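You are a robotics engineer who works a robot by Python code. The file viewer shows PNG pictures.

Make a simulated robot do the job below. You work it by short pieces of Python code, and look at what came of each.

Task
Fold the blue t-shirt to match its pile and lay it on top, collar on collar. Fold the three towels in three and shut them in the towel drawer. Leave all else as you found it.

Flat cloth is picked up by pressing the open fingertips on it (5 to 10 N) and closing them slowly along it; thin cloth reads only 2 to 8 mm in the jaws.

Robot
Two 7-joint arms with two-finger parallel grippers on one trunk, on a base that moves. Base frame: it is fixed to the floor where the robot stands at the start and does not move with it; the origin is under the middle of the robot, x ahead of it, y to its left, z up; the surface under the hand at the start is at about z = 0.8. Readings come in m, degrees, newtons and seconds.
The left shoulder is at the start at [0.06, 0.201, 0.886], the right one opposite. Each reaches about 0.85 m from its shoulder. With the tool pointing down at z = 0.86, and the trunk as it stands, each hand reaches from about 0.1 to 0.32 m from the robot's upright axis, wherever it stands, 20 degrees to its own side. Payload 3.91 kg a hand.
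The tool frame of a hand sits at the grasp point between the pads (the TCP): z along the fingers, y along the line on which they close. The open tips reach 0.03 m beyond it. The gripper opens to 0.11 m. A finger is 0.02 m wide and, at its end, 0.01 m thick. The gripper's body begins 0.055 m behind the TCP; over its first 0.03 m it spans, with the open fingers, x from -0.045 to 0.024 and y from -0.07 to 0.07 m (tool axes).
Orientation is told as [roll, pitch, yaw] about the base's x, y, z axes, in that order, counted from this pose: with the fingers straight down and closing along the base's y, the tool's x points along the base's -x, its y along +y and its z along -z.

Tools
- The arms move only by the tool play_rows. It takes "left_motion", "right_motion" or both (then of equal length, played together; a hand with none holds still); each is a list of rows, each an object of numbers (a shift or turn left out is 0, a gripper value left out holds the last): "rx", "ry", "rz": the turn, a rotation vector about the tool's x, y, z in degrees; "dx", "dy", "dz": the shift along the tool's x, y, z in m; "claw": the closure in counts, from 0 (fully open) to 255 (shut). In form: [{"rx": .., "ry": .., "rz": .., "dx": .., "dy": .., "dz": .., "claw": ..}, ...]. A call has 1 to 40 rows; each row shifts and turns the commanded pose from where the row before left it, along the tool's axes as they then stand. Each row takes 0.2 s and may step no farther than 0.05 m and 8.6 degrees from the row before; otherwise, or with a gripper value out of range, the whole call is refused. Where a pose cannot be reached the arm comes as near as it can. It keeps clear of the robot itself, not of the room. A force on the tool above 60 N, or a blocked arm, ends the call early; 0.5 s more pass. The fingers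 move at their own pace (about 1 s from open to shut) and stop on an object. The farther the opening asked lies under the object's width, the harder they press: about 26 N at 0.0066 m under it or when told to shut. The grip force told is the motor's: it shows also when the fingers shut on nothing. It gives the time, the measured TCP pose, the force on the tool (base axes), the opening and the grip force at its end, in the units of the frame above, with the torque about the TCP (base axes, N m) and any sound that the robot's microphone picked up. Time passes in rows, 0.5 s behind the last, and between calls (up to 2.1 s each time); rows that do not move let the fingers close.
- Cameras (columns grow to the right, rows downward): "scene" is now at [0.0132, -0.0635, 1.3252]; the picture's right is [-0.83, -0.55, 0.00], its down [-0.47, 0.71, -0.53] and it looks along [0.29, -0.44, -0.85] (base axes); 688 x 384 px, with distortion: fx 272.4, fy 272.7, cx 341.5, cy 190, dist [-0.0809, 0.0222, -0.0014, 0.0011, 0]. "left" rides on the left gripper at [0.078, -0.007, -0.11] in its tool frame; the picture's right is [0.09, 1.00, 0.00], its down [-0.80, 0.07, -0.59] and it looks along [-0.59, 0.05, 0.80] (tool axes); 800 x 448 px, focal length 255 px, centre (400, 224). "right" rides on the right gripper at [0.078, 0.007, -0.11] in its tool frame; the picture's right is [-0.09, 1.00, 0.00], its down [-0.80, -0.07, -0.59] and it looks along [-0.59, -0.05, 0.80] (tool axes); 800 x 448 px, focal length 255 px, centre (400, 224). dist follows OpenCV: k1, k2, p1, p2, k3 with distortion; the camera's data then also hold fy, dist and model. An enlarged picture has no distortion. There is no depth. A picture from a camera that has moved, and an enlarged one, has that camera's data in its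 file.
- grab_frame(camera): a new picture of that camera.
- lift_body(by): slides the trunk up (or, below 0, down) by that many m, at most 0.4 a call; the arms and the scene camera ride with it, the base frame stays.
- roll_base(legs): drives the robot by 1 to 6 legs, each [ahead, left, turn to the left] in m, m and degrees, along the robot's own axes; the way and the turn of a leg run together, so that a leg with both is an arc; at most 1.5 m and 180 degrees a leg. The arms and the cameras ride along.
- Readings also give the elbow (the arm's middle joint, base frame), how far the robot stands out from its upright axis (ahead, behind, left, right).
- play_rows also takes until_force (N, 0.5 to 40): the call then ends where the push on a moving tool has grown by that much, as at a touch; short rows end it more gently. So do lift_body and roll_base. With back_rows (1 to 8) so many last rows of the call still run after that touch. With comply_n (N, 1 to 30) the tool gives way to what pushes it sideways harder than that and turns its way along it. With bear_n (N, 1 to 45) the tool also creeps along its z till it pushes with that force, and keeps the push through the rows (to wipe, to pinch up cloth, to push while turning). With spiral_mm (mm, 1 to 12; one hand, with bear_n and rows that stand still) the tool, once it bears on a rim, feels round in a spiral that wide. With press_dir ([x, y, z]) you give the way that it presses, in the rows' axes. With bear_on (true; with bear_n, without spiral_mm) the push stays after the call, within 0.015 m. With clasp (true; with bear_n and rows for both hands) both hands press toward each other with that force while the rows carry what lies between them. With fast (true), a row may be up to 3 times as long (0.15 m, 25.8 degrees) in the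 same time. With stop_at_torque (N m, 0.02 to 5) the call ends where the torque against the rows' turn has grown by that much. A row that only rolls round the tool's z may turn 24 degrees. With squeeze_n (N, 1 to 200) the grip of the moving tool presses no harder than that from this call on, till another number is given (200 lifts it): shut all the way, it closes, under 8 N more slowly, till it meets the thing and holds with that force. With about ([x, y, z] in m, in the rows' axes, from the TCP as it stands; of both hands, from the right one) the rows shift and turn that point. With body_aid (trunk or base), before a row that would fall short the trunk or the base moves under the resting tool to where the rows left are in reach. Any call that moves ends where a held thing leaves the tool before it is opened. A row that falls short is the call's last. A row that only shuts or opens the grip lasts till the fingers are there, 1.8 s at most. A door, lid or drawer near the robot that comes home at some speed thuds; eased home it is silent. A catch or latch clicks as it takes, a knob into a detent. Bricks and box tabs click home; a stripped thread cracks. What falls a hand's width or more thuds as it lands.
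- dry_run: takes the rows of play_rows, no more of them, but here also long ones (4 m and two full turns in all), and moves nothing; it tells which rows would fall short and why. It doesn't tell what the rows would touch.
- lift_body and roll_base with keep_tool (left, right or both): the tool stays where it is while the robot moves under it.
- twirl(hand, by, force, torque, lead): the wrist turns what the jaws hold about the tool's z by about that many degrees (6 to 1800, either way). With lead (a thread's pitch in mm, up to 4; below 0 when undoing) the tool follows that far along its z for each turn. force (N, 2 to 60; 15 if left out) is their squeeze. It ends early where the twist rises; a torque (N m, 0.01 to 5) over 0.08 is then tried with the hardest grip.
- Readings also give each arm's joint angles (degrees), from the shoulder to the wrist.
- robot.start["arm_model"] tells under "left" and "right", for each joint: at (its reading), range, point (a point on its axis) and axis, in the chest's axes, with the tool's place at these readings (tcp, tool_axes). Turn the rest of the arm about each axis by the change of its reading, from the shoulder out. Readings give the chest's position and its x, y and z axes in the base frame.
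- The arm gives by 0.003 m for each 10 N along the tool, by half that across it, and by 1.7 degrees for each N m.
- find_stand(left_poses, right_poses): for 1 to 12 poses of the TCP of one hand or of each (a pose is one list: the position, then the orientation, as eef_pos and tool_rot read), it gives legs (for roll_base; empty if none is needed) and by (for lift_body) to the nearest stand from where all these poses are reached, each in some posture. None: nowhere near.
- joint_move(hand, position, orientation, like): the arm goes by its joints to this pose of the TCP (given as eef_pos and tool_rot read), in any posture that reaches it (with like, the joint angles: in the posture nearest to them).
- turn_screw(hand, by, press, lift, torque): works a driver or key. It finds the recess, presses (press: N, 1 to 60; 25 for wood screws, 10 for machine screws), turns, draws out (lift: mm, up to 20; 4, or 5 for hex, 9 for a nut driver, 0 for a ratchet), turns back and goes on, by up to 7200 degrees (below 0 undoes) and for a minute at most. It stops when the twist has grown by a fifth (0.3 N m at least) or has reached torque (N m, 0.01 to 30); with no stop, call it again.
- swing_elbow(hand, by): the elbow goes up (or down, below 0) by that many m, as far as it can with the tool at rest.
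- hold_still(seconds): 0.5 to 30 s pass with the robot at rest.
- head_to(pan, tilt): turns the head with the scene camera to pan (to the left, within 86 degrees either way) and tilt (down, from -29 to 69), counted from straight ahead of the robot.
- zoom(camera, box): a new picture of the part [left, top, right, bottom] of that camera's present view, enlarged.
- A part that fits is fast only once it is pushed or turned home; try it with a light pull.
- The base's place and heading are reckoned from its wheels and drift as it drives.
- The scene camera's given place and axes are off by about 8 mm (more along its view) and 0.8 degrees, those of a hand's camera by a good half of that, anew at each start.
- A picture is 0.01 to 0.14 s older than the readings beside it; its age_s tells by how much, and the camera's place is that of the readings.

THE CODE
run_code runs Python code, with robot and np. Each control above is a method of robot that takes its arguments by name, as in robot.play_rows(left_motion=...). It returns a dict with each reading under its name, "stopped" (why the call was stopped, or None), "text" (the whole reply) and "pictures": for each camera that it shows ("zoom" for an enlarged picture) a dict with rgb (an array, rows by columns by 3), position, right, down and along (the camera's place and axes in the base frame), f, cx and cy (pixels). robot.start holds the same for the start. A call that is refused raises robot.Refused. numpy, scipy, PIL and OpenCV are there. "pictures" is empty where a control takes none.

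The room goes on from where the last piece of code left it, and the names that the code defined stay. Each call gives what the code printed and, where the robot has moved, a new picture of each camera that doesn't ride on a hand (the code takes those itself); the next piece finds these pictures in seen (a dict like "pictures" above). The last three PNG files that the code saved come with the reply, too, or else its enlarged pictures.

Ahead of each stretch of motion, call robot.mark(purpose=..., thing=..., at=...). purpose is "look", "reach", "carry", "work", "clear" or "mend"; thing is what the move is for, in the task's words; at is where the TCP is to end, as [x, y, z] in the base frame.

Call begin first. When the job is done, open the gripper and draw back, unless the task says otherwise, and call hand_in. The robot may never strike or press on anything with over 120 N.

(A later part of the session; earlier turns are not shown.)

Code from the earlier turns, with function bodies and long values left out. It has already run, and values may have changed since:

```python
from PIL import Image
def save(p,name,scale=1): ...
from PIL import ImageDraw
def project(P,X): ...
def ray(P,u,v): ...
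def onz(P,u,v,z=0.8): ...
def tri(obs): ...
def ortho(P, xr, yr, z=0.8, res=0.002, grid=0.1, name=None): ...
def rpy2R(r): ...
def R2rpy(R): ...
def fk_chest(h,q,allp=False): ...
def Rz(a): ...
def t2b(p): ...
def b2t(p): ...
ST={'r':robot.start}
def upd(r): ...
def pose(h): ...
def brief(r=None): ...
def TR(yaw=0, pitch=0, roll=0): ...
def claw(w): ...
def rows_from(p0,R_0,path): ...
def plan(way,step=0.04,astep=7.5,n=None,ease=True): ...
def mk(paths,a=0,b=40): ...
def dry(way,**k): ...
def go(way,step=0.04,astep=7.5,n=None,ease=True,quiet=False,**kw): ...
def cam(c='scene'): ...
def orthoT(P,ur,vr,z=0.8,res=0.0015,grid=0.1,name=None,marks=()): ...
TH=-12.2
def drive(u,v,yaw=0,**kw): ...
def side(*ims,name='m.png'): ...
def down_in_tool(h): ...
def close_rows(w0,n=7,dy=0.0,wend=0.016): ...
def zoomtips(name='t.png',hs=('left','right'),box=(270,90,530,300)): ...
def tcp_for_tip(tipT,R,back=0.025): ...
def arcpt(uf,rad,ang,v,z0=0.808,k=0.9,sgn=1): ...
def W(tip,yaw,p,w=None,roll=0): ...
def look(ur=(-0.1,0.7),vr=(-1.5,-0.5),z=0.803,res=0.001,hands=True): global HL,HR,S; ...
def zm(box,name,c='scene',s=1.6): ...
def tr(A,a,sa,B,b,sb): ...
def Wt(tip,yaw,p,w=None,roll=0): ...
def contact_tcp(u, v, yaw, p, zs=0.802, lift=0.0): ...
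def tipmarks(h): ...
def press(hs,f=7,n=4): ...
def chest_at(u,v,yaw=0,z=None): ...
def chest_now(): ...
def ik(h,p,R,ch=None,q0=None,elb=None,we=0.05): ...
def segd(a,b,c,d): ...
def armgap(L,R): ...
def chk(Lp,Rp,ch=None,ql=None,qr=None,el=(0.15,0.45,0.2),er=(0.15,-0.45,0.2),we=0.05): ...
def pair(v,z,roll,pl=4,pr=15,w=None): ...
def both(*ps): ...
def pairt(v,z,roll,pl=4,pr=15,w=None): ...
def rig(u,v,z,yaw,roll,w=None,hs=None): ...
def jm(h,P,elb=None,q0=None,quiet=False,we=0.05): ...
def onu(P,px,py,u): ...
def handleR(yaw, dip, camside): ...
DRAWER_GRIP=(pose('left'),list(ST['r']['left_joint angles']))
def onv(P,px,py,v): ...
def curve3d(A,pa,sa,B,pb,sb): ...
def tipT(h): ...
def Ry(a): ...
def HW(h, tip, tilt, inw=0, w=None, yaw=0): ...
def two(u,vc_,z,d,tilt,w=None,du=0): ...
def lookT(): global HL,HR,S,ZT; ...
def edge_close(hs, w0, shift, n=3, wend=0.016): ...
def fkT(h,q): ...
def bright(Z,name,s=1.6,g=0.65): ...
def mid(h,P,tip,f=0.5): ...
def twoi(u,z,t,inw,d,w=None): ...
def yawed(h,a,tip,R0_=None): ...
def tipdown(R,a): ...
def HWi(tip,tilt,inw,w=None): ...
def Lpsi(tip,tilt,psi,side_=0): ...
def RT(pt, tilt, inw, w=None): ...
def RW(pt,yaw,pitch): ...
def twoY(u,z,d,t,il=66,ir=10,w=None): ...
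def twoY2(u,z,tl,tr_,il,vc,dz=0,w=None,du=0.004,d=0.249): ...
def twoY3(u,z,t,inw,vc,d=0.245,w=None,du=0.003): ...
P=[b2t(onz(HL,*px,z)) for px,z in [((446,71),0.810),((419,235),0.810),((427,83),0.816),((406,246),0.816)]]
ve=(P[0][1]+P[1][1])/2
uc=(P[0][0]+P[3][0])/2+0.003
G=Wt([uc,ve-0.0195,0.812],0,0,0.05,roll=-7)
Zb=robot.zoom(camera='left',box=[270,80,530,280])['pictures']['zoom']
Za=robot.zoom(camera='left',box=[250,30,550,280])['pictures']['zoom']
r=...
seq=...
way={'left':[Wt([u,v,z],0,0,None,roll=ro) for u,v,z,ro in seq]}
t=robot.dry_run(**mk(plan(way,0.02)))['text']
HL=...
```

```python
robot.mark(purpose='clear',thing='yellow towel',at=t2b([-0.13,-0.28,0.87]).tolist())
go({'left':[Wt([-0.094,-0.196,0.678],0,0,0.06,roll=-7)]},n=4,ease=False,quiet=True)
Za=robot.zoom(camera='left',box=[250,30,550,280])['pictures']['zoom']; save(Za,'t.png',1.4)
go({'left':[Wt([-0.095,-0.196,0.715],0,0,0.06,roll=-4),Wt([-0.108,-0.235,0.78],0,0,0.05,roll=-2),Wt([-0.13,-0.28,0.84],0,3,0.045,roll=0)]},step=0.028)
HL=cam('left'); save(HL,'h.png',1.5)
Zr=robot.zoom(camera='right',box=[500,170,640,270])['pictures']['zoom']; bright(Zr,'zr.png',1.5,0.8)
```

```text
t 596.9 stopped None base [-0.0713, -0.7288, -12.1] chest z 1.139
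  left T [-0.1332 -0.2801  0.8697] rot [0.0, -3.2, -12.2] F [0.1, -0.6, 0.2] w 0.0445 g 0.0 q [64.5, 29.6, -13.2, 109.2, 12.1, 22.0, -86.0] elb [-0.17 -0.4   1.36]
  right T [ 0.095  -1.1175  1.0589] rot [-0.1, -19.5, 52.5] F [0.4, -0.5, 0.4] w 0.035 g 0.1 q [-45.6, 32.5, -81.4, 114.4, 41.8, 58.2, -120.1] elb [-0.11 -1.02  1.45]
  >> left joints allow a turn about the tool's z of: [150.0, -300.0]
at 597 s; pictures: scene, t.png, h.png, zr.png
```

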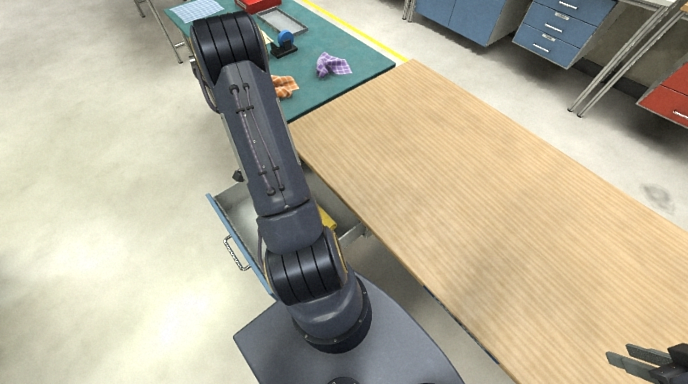

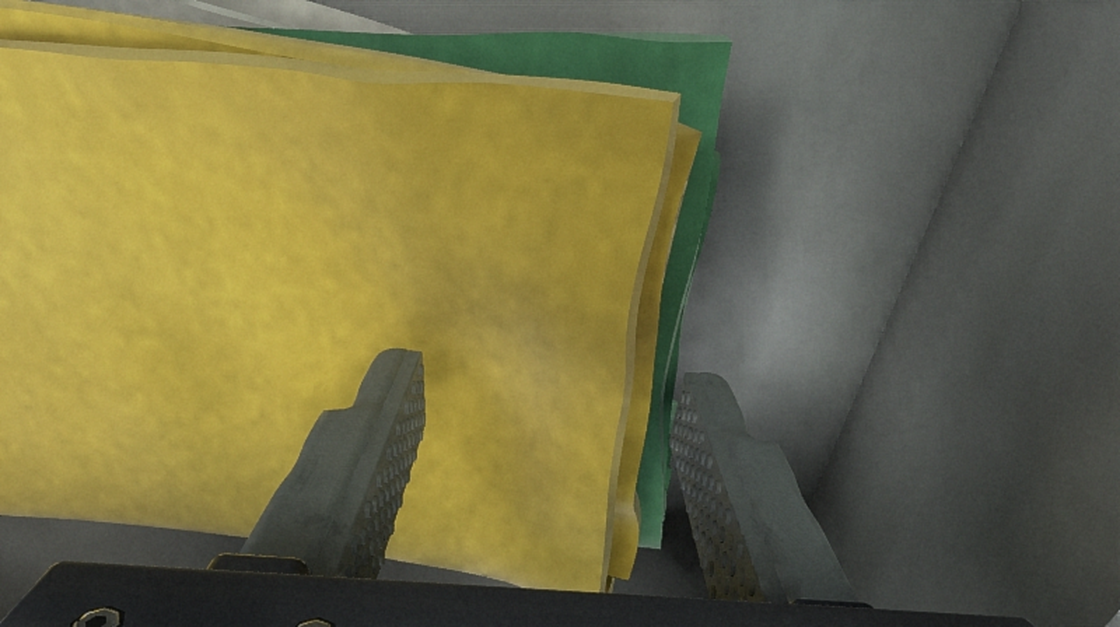

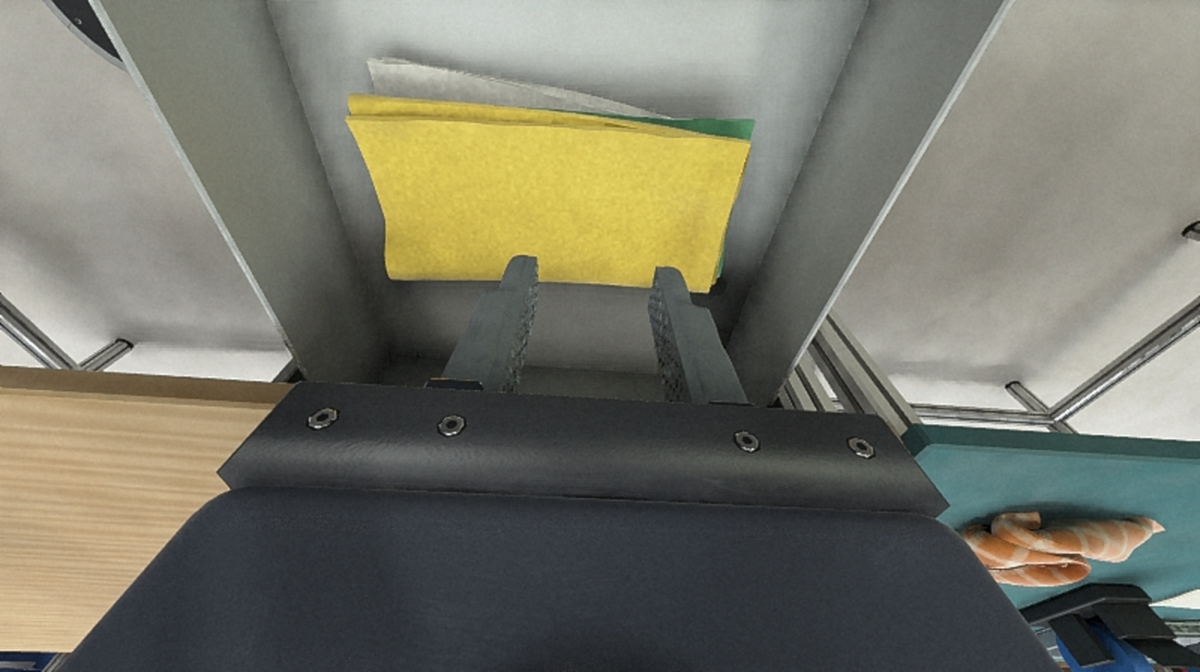

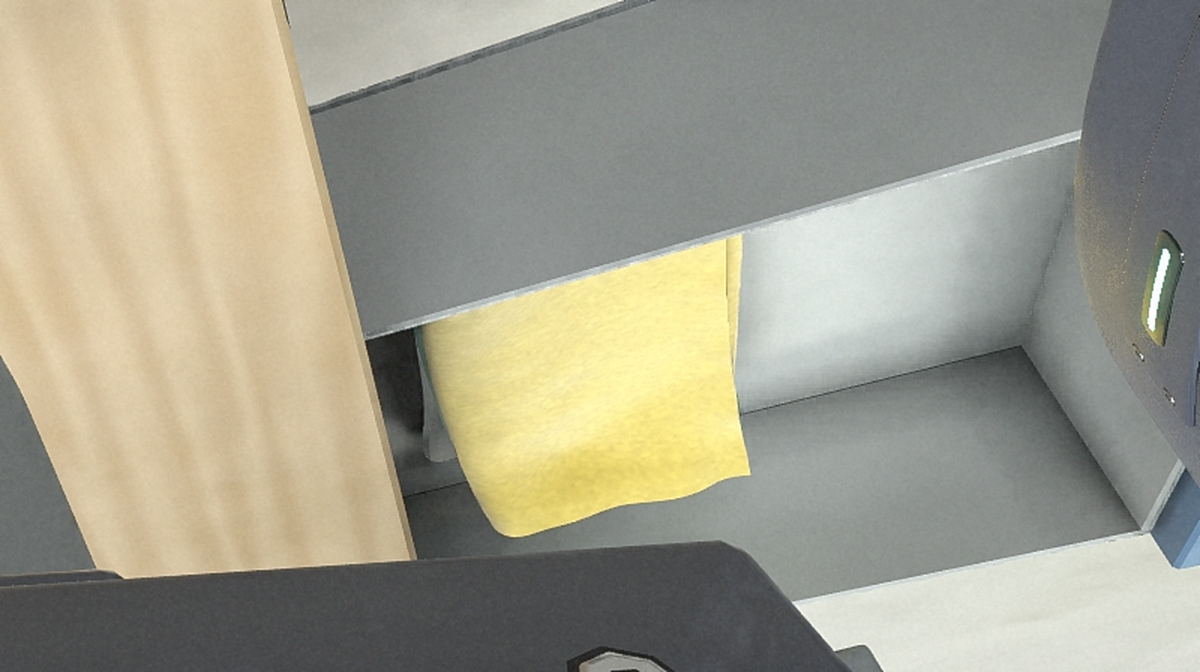

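```python
Zd2=robot.zoom(camera='scene',box=[265,165,375,250])['pictures']['zoom']
tr(Zd2,(668,424),1.6,HL,(388,275),1.5)
Zh=zm([195,205,285,290],'zh.png','scene',1.6)
(pg,RH),qg=DRAWER_GRIP; print(b2t(pg),np.round(Rz(TH).T@RH,2))
I=Image.open('zh.png'); D=ImageDraw.Draw(I)
for v in (-0.26,-0.318,-0.37):
    c=project(Zh,t2b([-0.38,v,0.679]))*1.6; D.ellipse([c[0]-3,c[1]-3,c[0]+3,c[1]+3],fill=(255,0,0))
I.save('zh.png')
BAR=np.array([-0.381,-0.318,0.678])
def HP(bar,dip,back,w=None):
    R=handleR(0,dip,-1); return (t2b(bar)-R[:,2]*(0.0125+back),R,w)
for dip in (30,40,50):
    G=HP(BAR,dip,0,0.04); PRE=HP(BAR,dip,0.05,0.04)
    way={'left':[mid('left',PRE,[-0.27,-0.295,0.85],0.4),mid('left',PRE,[-0.40,-0.312,0.80],0.8),PRE,G]}
    print(dip,robot.dry_run(**mk(plan(way,0.035)))['text'][:200])
    dry({'left':way['left']+[HP(BAR+[0.15,0,0],(dip+30)/2,0),HP(BAR+[0.37,-0.004,0],30,0)]})
    q,e1,e2,pts=ik('left',PRE[0],PRE[1],None,qg,(0.0,0.45,0.2),0.02); print('   ',q.round(0),round(e1,4),b2t(pts[1]).round(2))
```

```text
[-0.0322 -0.4554  0.6882] [0.0001 0.0001]
[-0.39198267 -0.31832474  0.6841    ] [[ 0.01 -0.49  0.87]
 [-1.   -0.    0.01]
 [-0.   -0.87 -0.49]]
30 every row is in reach
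rows 29 every row is in reach
    [128.  86.  -9.  50.  58.  92. -78.] 0.0 [-0.45 -0.38  1.07]
40 every row is in reach
rows 28 every row is in reach
    [125.  77. -10.  64.  58.  80. -82.] 0.0 [-0.43 -0.36  1.12]
50 every row is in reach
rows 27 every row is in reach
    [123.  69. -10.  75.  58.  67. -84.] 0.0 [-0.41 -0.35  1.16]
at 597 s; pictures: scene, zh.png
```

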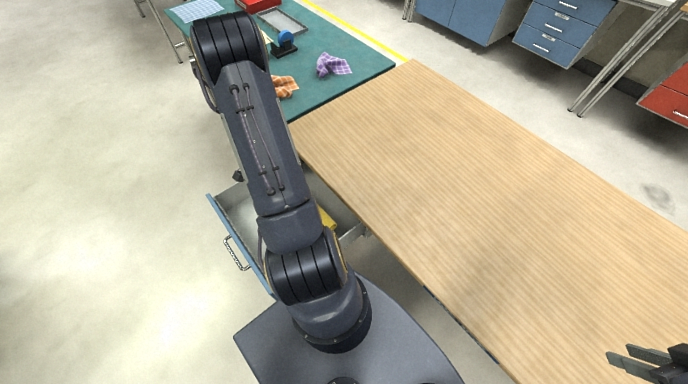

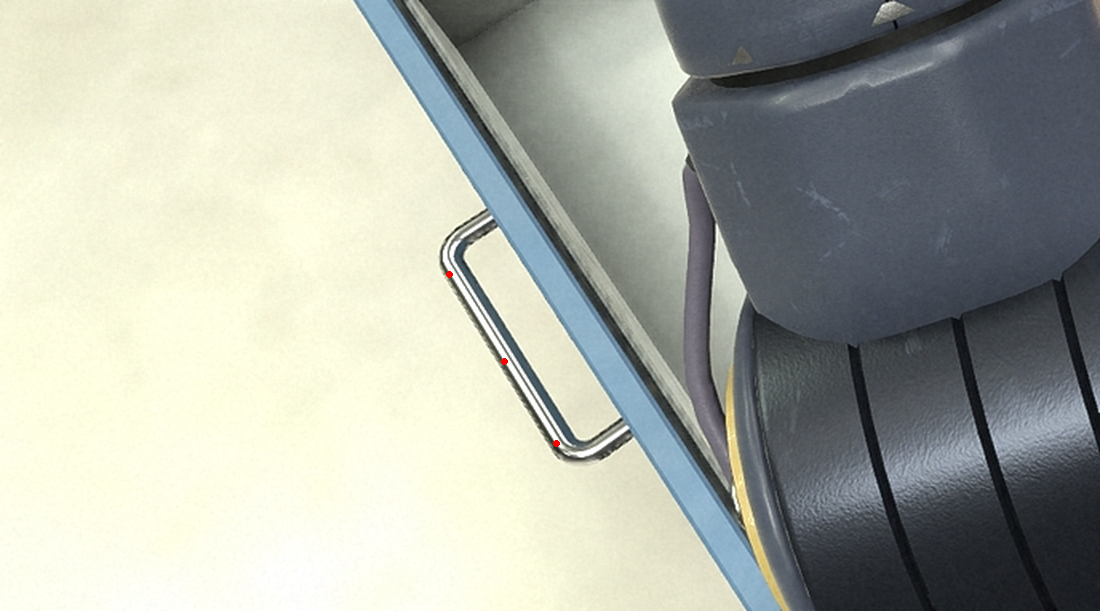

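```python
G=HP(BAR,30,0,0.04); PRE=HP(BAR,30,0.04,0.04)
robot.mark(purpose='reach',thing='towel drawer',at=np.asarray(G[0]).tolist())
way={'left':[mid('left',PRE,[-0.27,-0.295,0.845],0.4),mid('left',PRE,[-0.405,-0.312,0.79],0.8),PRE]}
go(way,step=0.035)
ZL=zm([290,90,510,270],'zl.png','left',1.5)
p,R=pose('left'); I=Image.open('zl.png'); D=ImageDraw.Draw(I)
for v in (-0.28,-0.30,-0.318,-0.34,-0.36):
    c=project(ZL,t2b([BAR[0],v,BAR[2]]))*1.5; D.ellipse([c[0]-3,c[1]-3,c[0]+3,c[1]+3],fill=(255,0,0))
I.save('zl.png')
```

```text
t 601.3 stopped None base [-0.0713, -0.7288, -12.1] chest z 1.1399
  left T [-0.4266 -0.3176  0.7042] rot [-59.9, 0.1, 77.7] F [-0.2, -0.1, 0.0] w 0.0406 g 0.0 q [126.3, 86.4, -10.7, 50.4, 60.1, 92.0, -78.9] elb [-0.44 -0.38  1.07]
  right T [ 0.094  -1.1173  1.0594] rot [-0.1, -19.5, 52.5] F [0.1, -0.2, 0.4] w 0.035 g 0.1 q [-45.4, 32.5, -81.3, 114.5, 41.9, 58.1, -120.2] elb [-0.11 -1.02  1.45]
  >> left joints allow a turn about the tool's z of: [90.0, -250.0]
at 601 s; pictures: scene, zl.png
```

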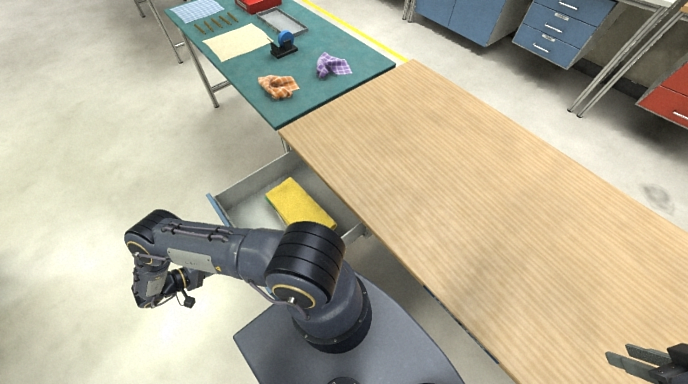

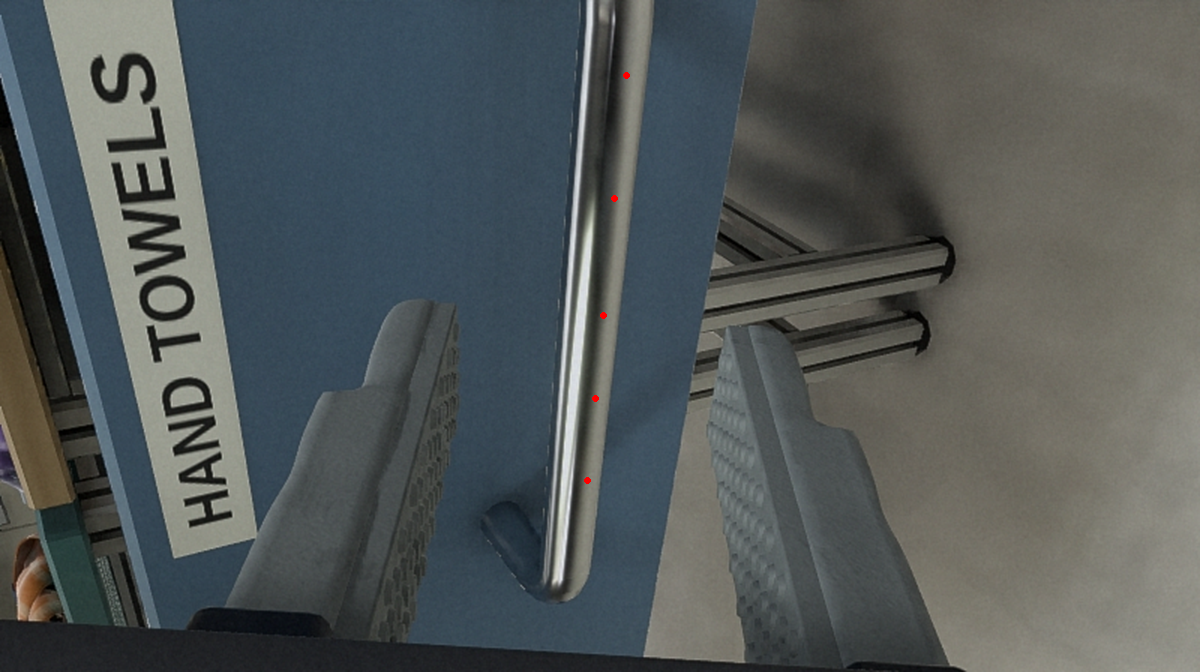

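```python
Zd=robot.zoom(camera='scene',box=[250,165,360,245])['pictures']['zoom']; bright(Zd,'zd.png',1.6,0.9)
go({'left':[G]},step=0.016,quiet=True)
r=upd(robot.play_rows(left_motion=[{'claw':255},{'claw':255}])); brief(r)
assert 0.006<r['left_gripper_width']<0.016
robot.mark(purpose='work',thing='towel drawer',at=t2b([-0.022,-0.322,0.685]).tolist())
p,R=pose('left'); d=R.T@(Rz(TH)@np.array([0.35,-0.0038,0.001]))
N=26; s=0.5-0.5*np.cos(np.pi*np.arange(N+1)/N); s=0.25*np.arange(N+1)/N+0.75*s; ds=np.diff(s)
rows=[{'dx':float(d[0]*k),'dy':float(d[1]*k),'dz':float(d[2]*k)} for k in ds]
r=upd(robot.play_rows(left_motion=rows,comply_n=8)); brief(r)
```

```text
t 603.2 stopped None base [-0.0713, -0.7288, -12.1] chest z 1.1399
  left T [-0.3915 -0.3174  0.684 ] rot [-59.9, 0.2, 77.7] F [-0.9, -0.1, -0.4] w 0.0117 g 26.1 q [123.3, 86.8, -9.2, 54.0, 61.3, 87.4, -80.4] elb [-0.43 -0.37  1.06]
  right T [ 0.094  -1.1171  1.0595] rot [-0.1, -19.5, 52.5] F [0.3, -0.3, 0.1] w 0.035 g 0.0 q [-45.4, 32.5, -81.3, 114.5, 41.9, 58.1, -120.2] elb [-0.11 -1.02  1.45]
  >> left joints allow a turn about the tool's z of: [90.0, -250.0]
t 608.8 stopped None base [-0.0713, -0.7288, -12.1] chest z 1.1399
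  left T [-0.0422 -0.3212  0.6842] rot [-59.4, 0.1, 77.8] F [-3.4, 0.8, -2.9] w 0.0117 g 25.2 q [95.8, 77.5, 12.0, 86.5, 85.5, 49.2, -93.8] elb [-0.28 -0.31  1.1 ]
  right T [ 0.095  -1.1171  1.0591] rot [-0.1, -19.5, 52.5] F [0.3, -0.3, 0.4] w 0.035 g 0.0 q [-45.4, 32.5, -81.3, 114.5, 41.9, 58.1, -120.2] elb [-0.11 -1.02  1.45]
  >> left joints allow a turn about the tool's z of: [80.0, -260.0]
at 609 s; pictures: scene, zd.png
```

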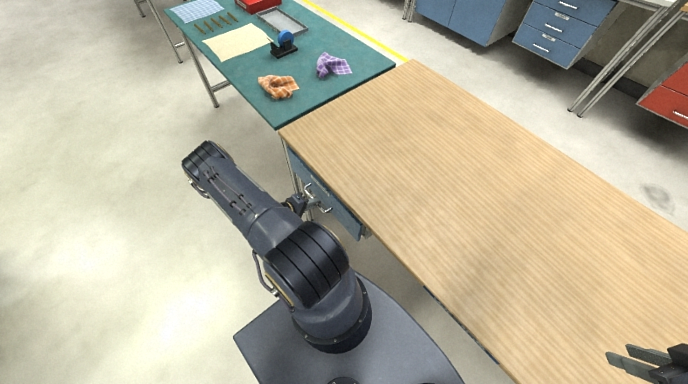

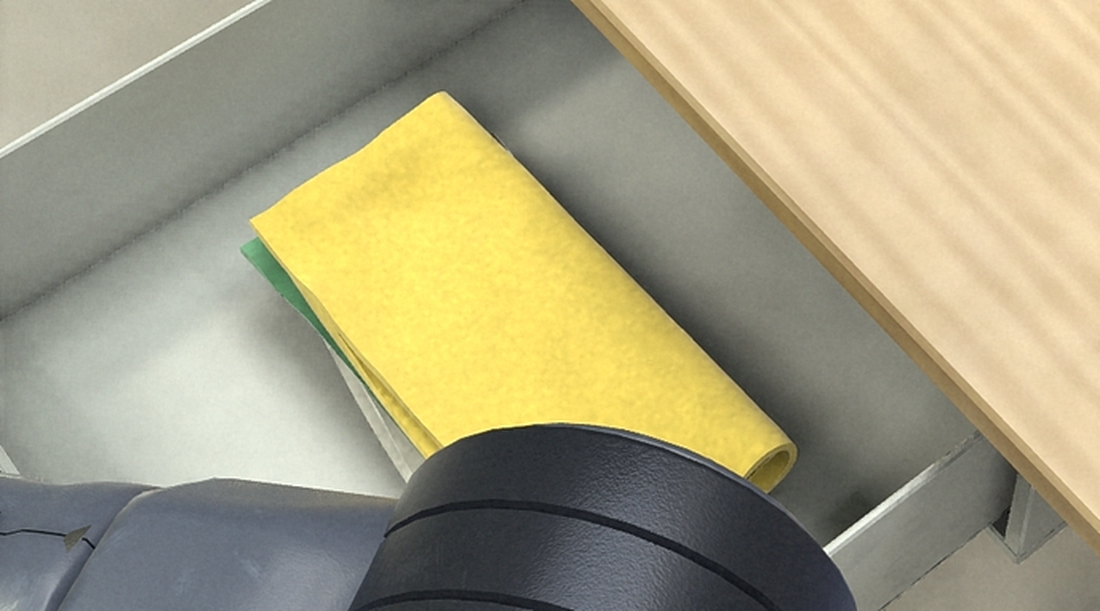

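```python
p,R=pose('left'); d=R.T@(Rz(TH)@np.array([1,-0.011,0.0]))
rows=[{'dx':float(d[0]*k),'dy':float(d[1]*k),'dz':float(d[2]*k)} for k in [0.004]*4+[0.002]*7]
r=upd(robot.play_rows(left_motion=rows,until_force=7)); brief(r)
HL=cam('left'); save(HL,'h.png',1.5)
```

```text
t 611.0 stopped stopped in row 9 (left hand): the force on the tool changed by as much as was asked; the commanded pose now lies on the row's line, as far along as the tool got base [-0.0712, -0.7288, -12.1] chest z 1.1399
  left T [-0.0236 -0.3213  0.6841] rot [-59.5, 0.1, 77.7] F [-2.2, 1.1, -0.3] w 0.0117 g 26.0 q [94.1, 77.9, 13.1, 86.1, 86.8, 47.7, -93.8] elb [-0.27 -0.31  1.09]
  right T [ 0.0949 -1.1172  1.059 ] rot [-0.1, -19.5, 52.4] F [0.3, -0.3, 0.8] w 0.035 g 0.1 q [-45.3, 32.5, -81.2, 114.5, 41.9, 58.1, -120.2] elb [-0.11 -1.02  1.45]
  >> left joints allow a turn about the tool's z of: [80.0, -260.0] | heard: click | stopped in row 9 (left hand): the force on the tool changed by as much as was asked; the commanded pose now lies on the row's line, as far along as the tool got
at 611 s; pictures: scene, h.png
```

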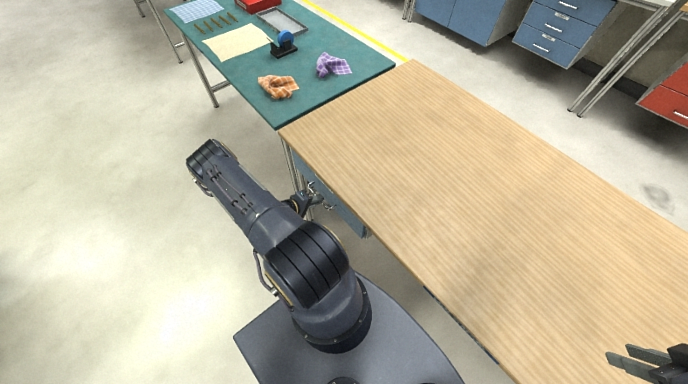

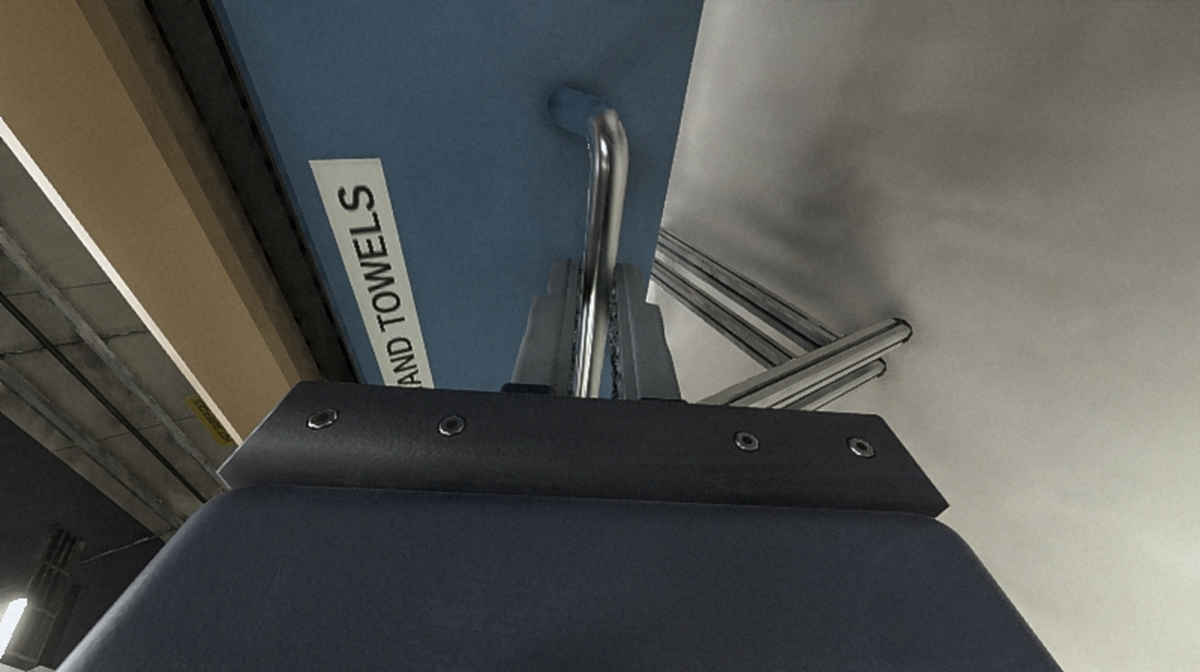

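```python
p,R=pose('left')
robot.mark(purpose='clear',thing='towel drawer',at=t2b([-0.15,-0.33,0.80]).tolist())
r=upd(robot.play_rows(left_motion=[{'claw':claw(0.05)},{}]))
way={'left':[(p-R[:,2]*0.06,R,0.07),(t2b([-0.13,-0.325,0.765]),handleR(0,38,-1),0.09),(t2b([-0.15,-0.33,0.80]),handleR(0,42,-1),0.09)]}
t=robot.dry_run(**mk(plan(way,0.025)))['text']; print(t)
go(way,step=0.025)
HL=cam('left'); save(HL,'h.png',1.5)
Zd=zm([250,110,420,260],'zd.png')
r=upd(robot.head_to(pan=-35,tilt=48))
S=cam(); save(S,'s.png',2)
```

```text
every row is in reach
t 615.0 stopped None base [-0.0713, -0.7288, -12.1] chest z 1.1399
  left T [-0.1507 -0.3304  0.8001] rot [-48.3, 0.4, 77.9] F [-0.1, -0.3, -0.1] w 0.0898 g 0.1 q [103.0, 51.5, 4.0, 109.6, 79.4, 48.8, -90.7] elb [-0.3  -0.33  1.25]
  right T [ 0.0949 -1.1173  1.059 ] rot [-0.1, -19.5, 52.5] F [0.1, -0.2, 0.5] w 0.035 g 0.1 q [-45.4, 32.5, -81.3, 114.5, 41.9, 58.0, -120.2] elb [-0.11 -1.02  1.45]
  >> left joints allow a turn about the tool's z of: [100.0, -260.0]
at 617 s; pictures: scene, h.png, zd.png, s.png
```

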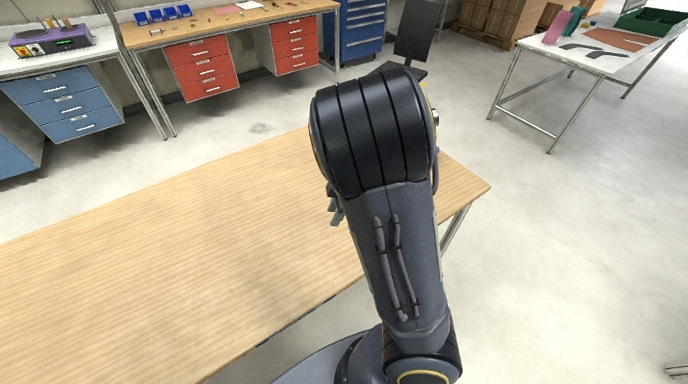

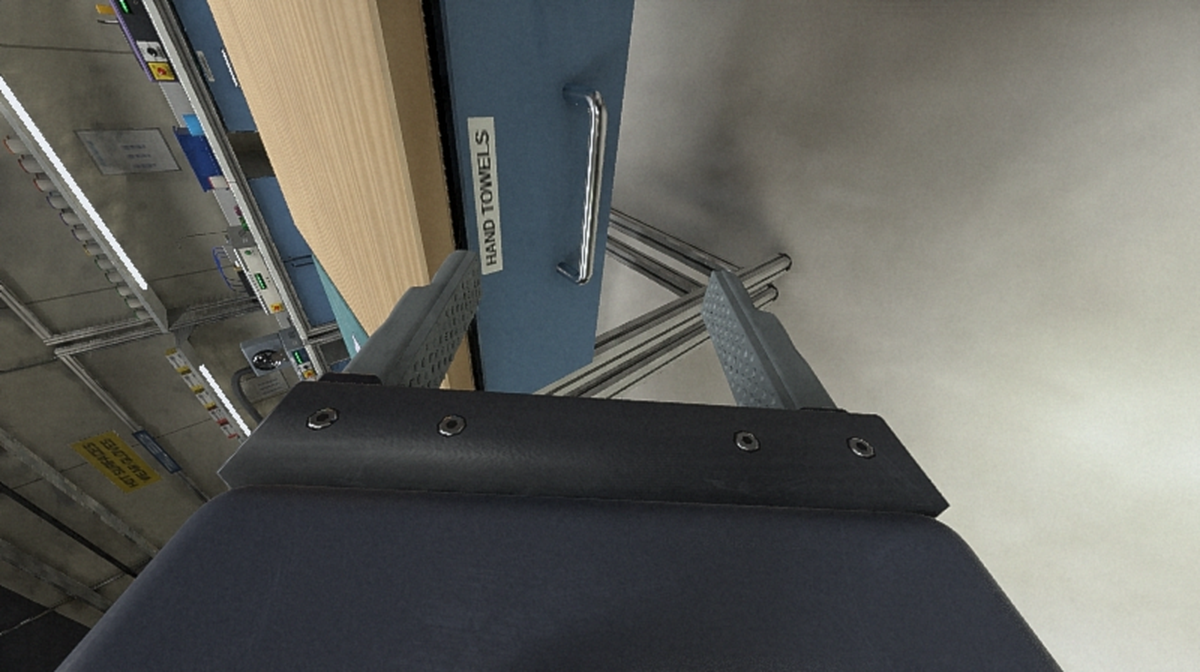

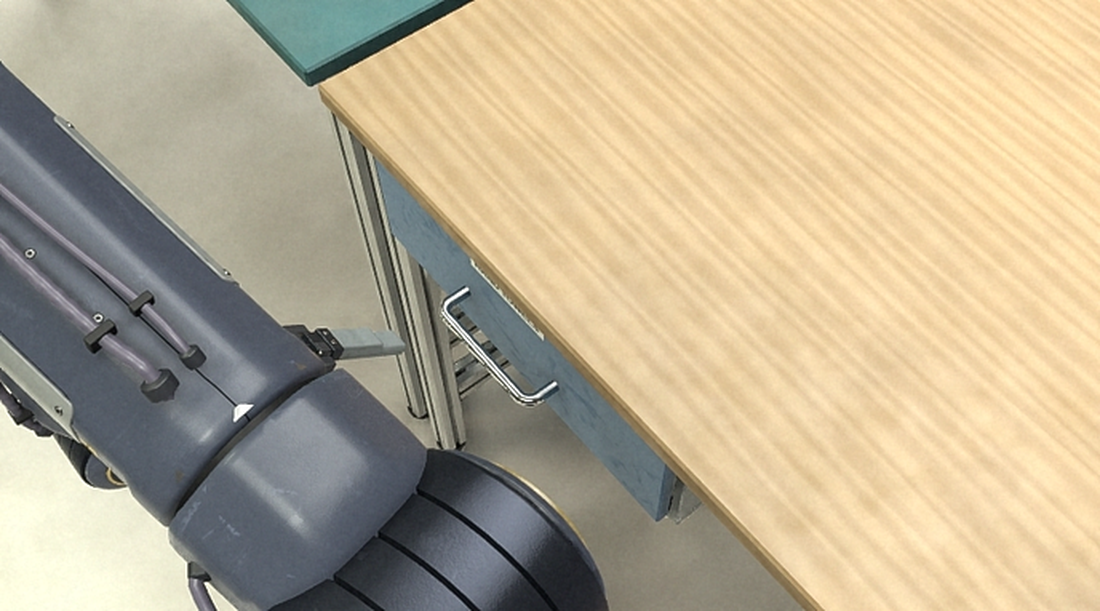

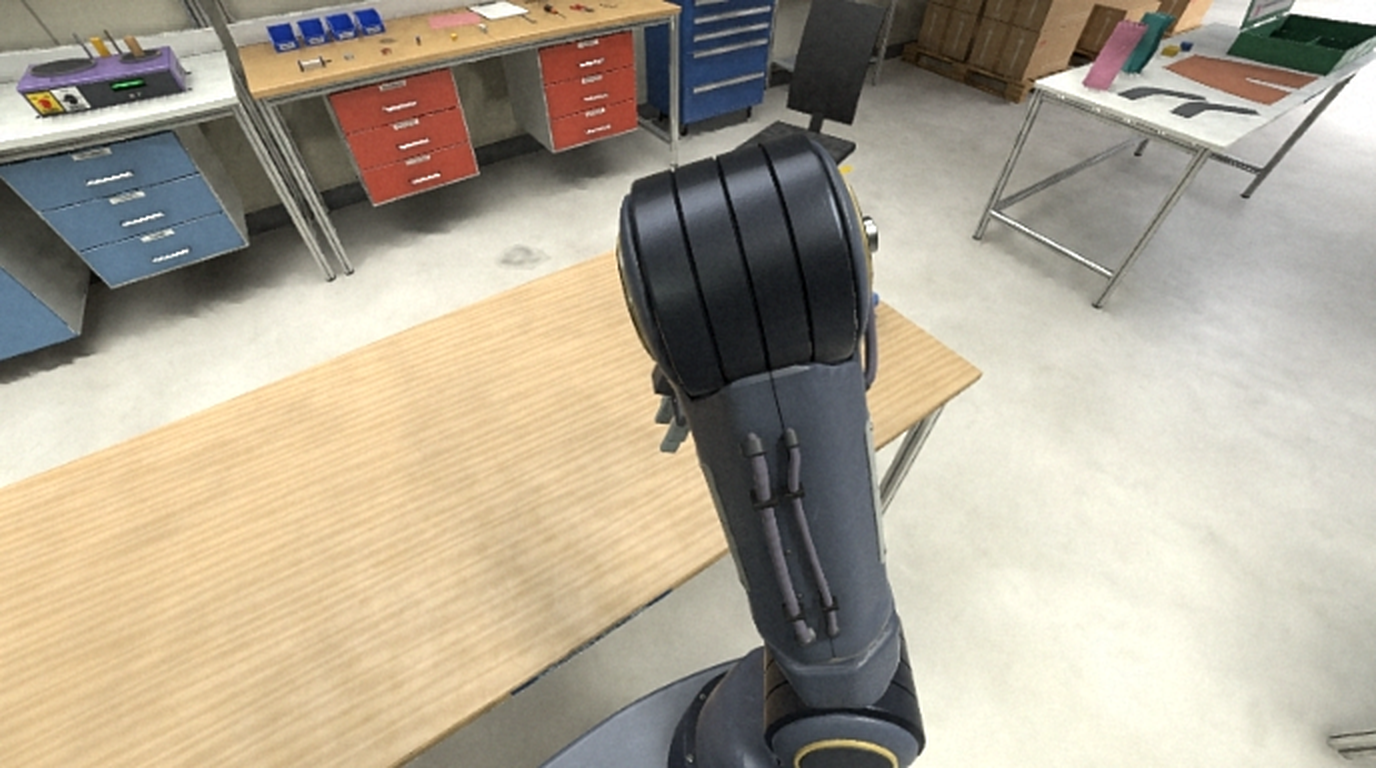

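Request:
hand_in()

```text
Handed in.
```

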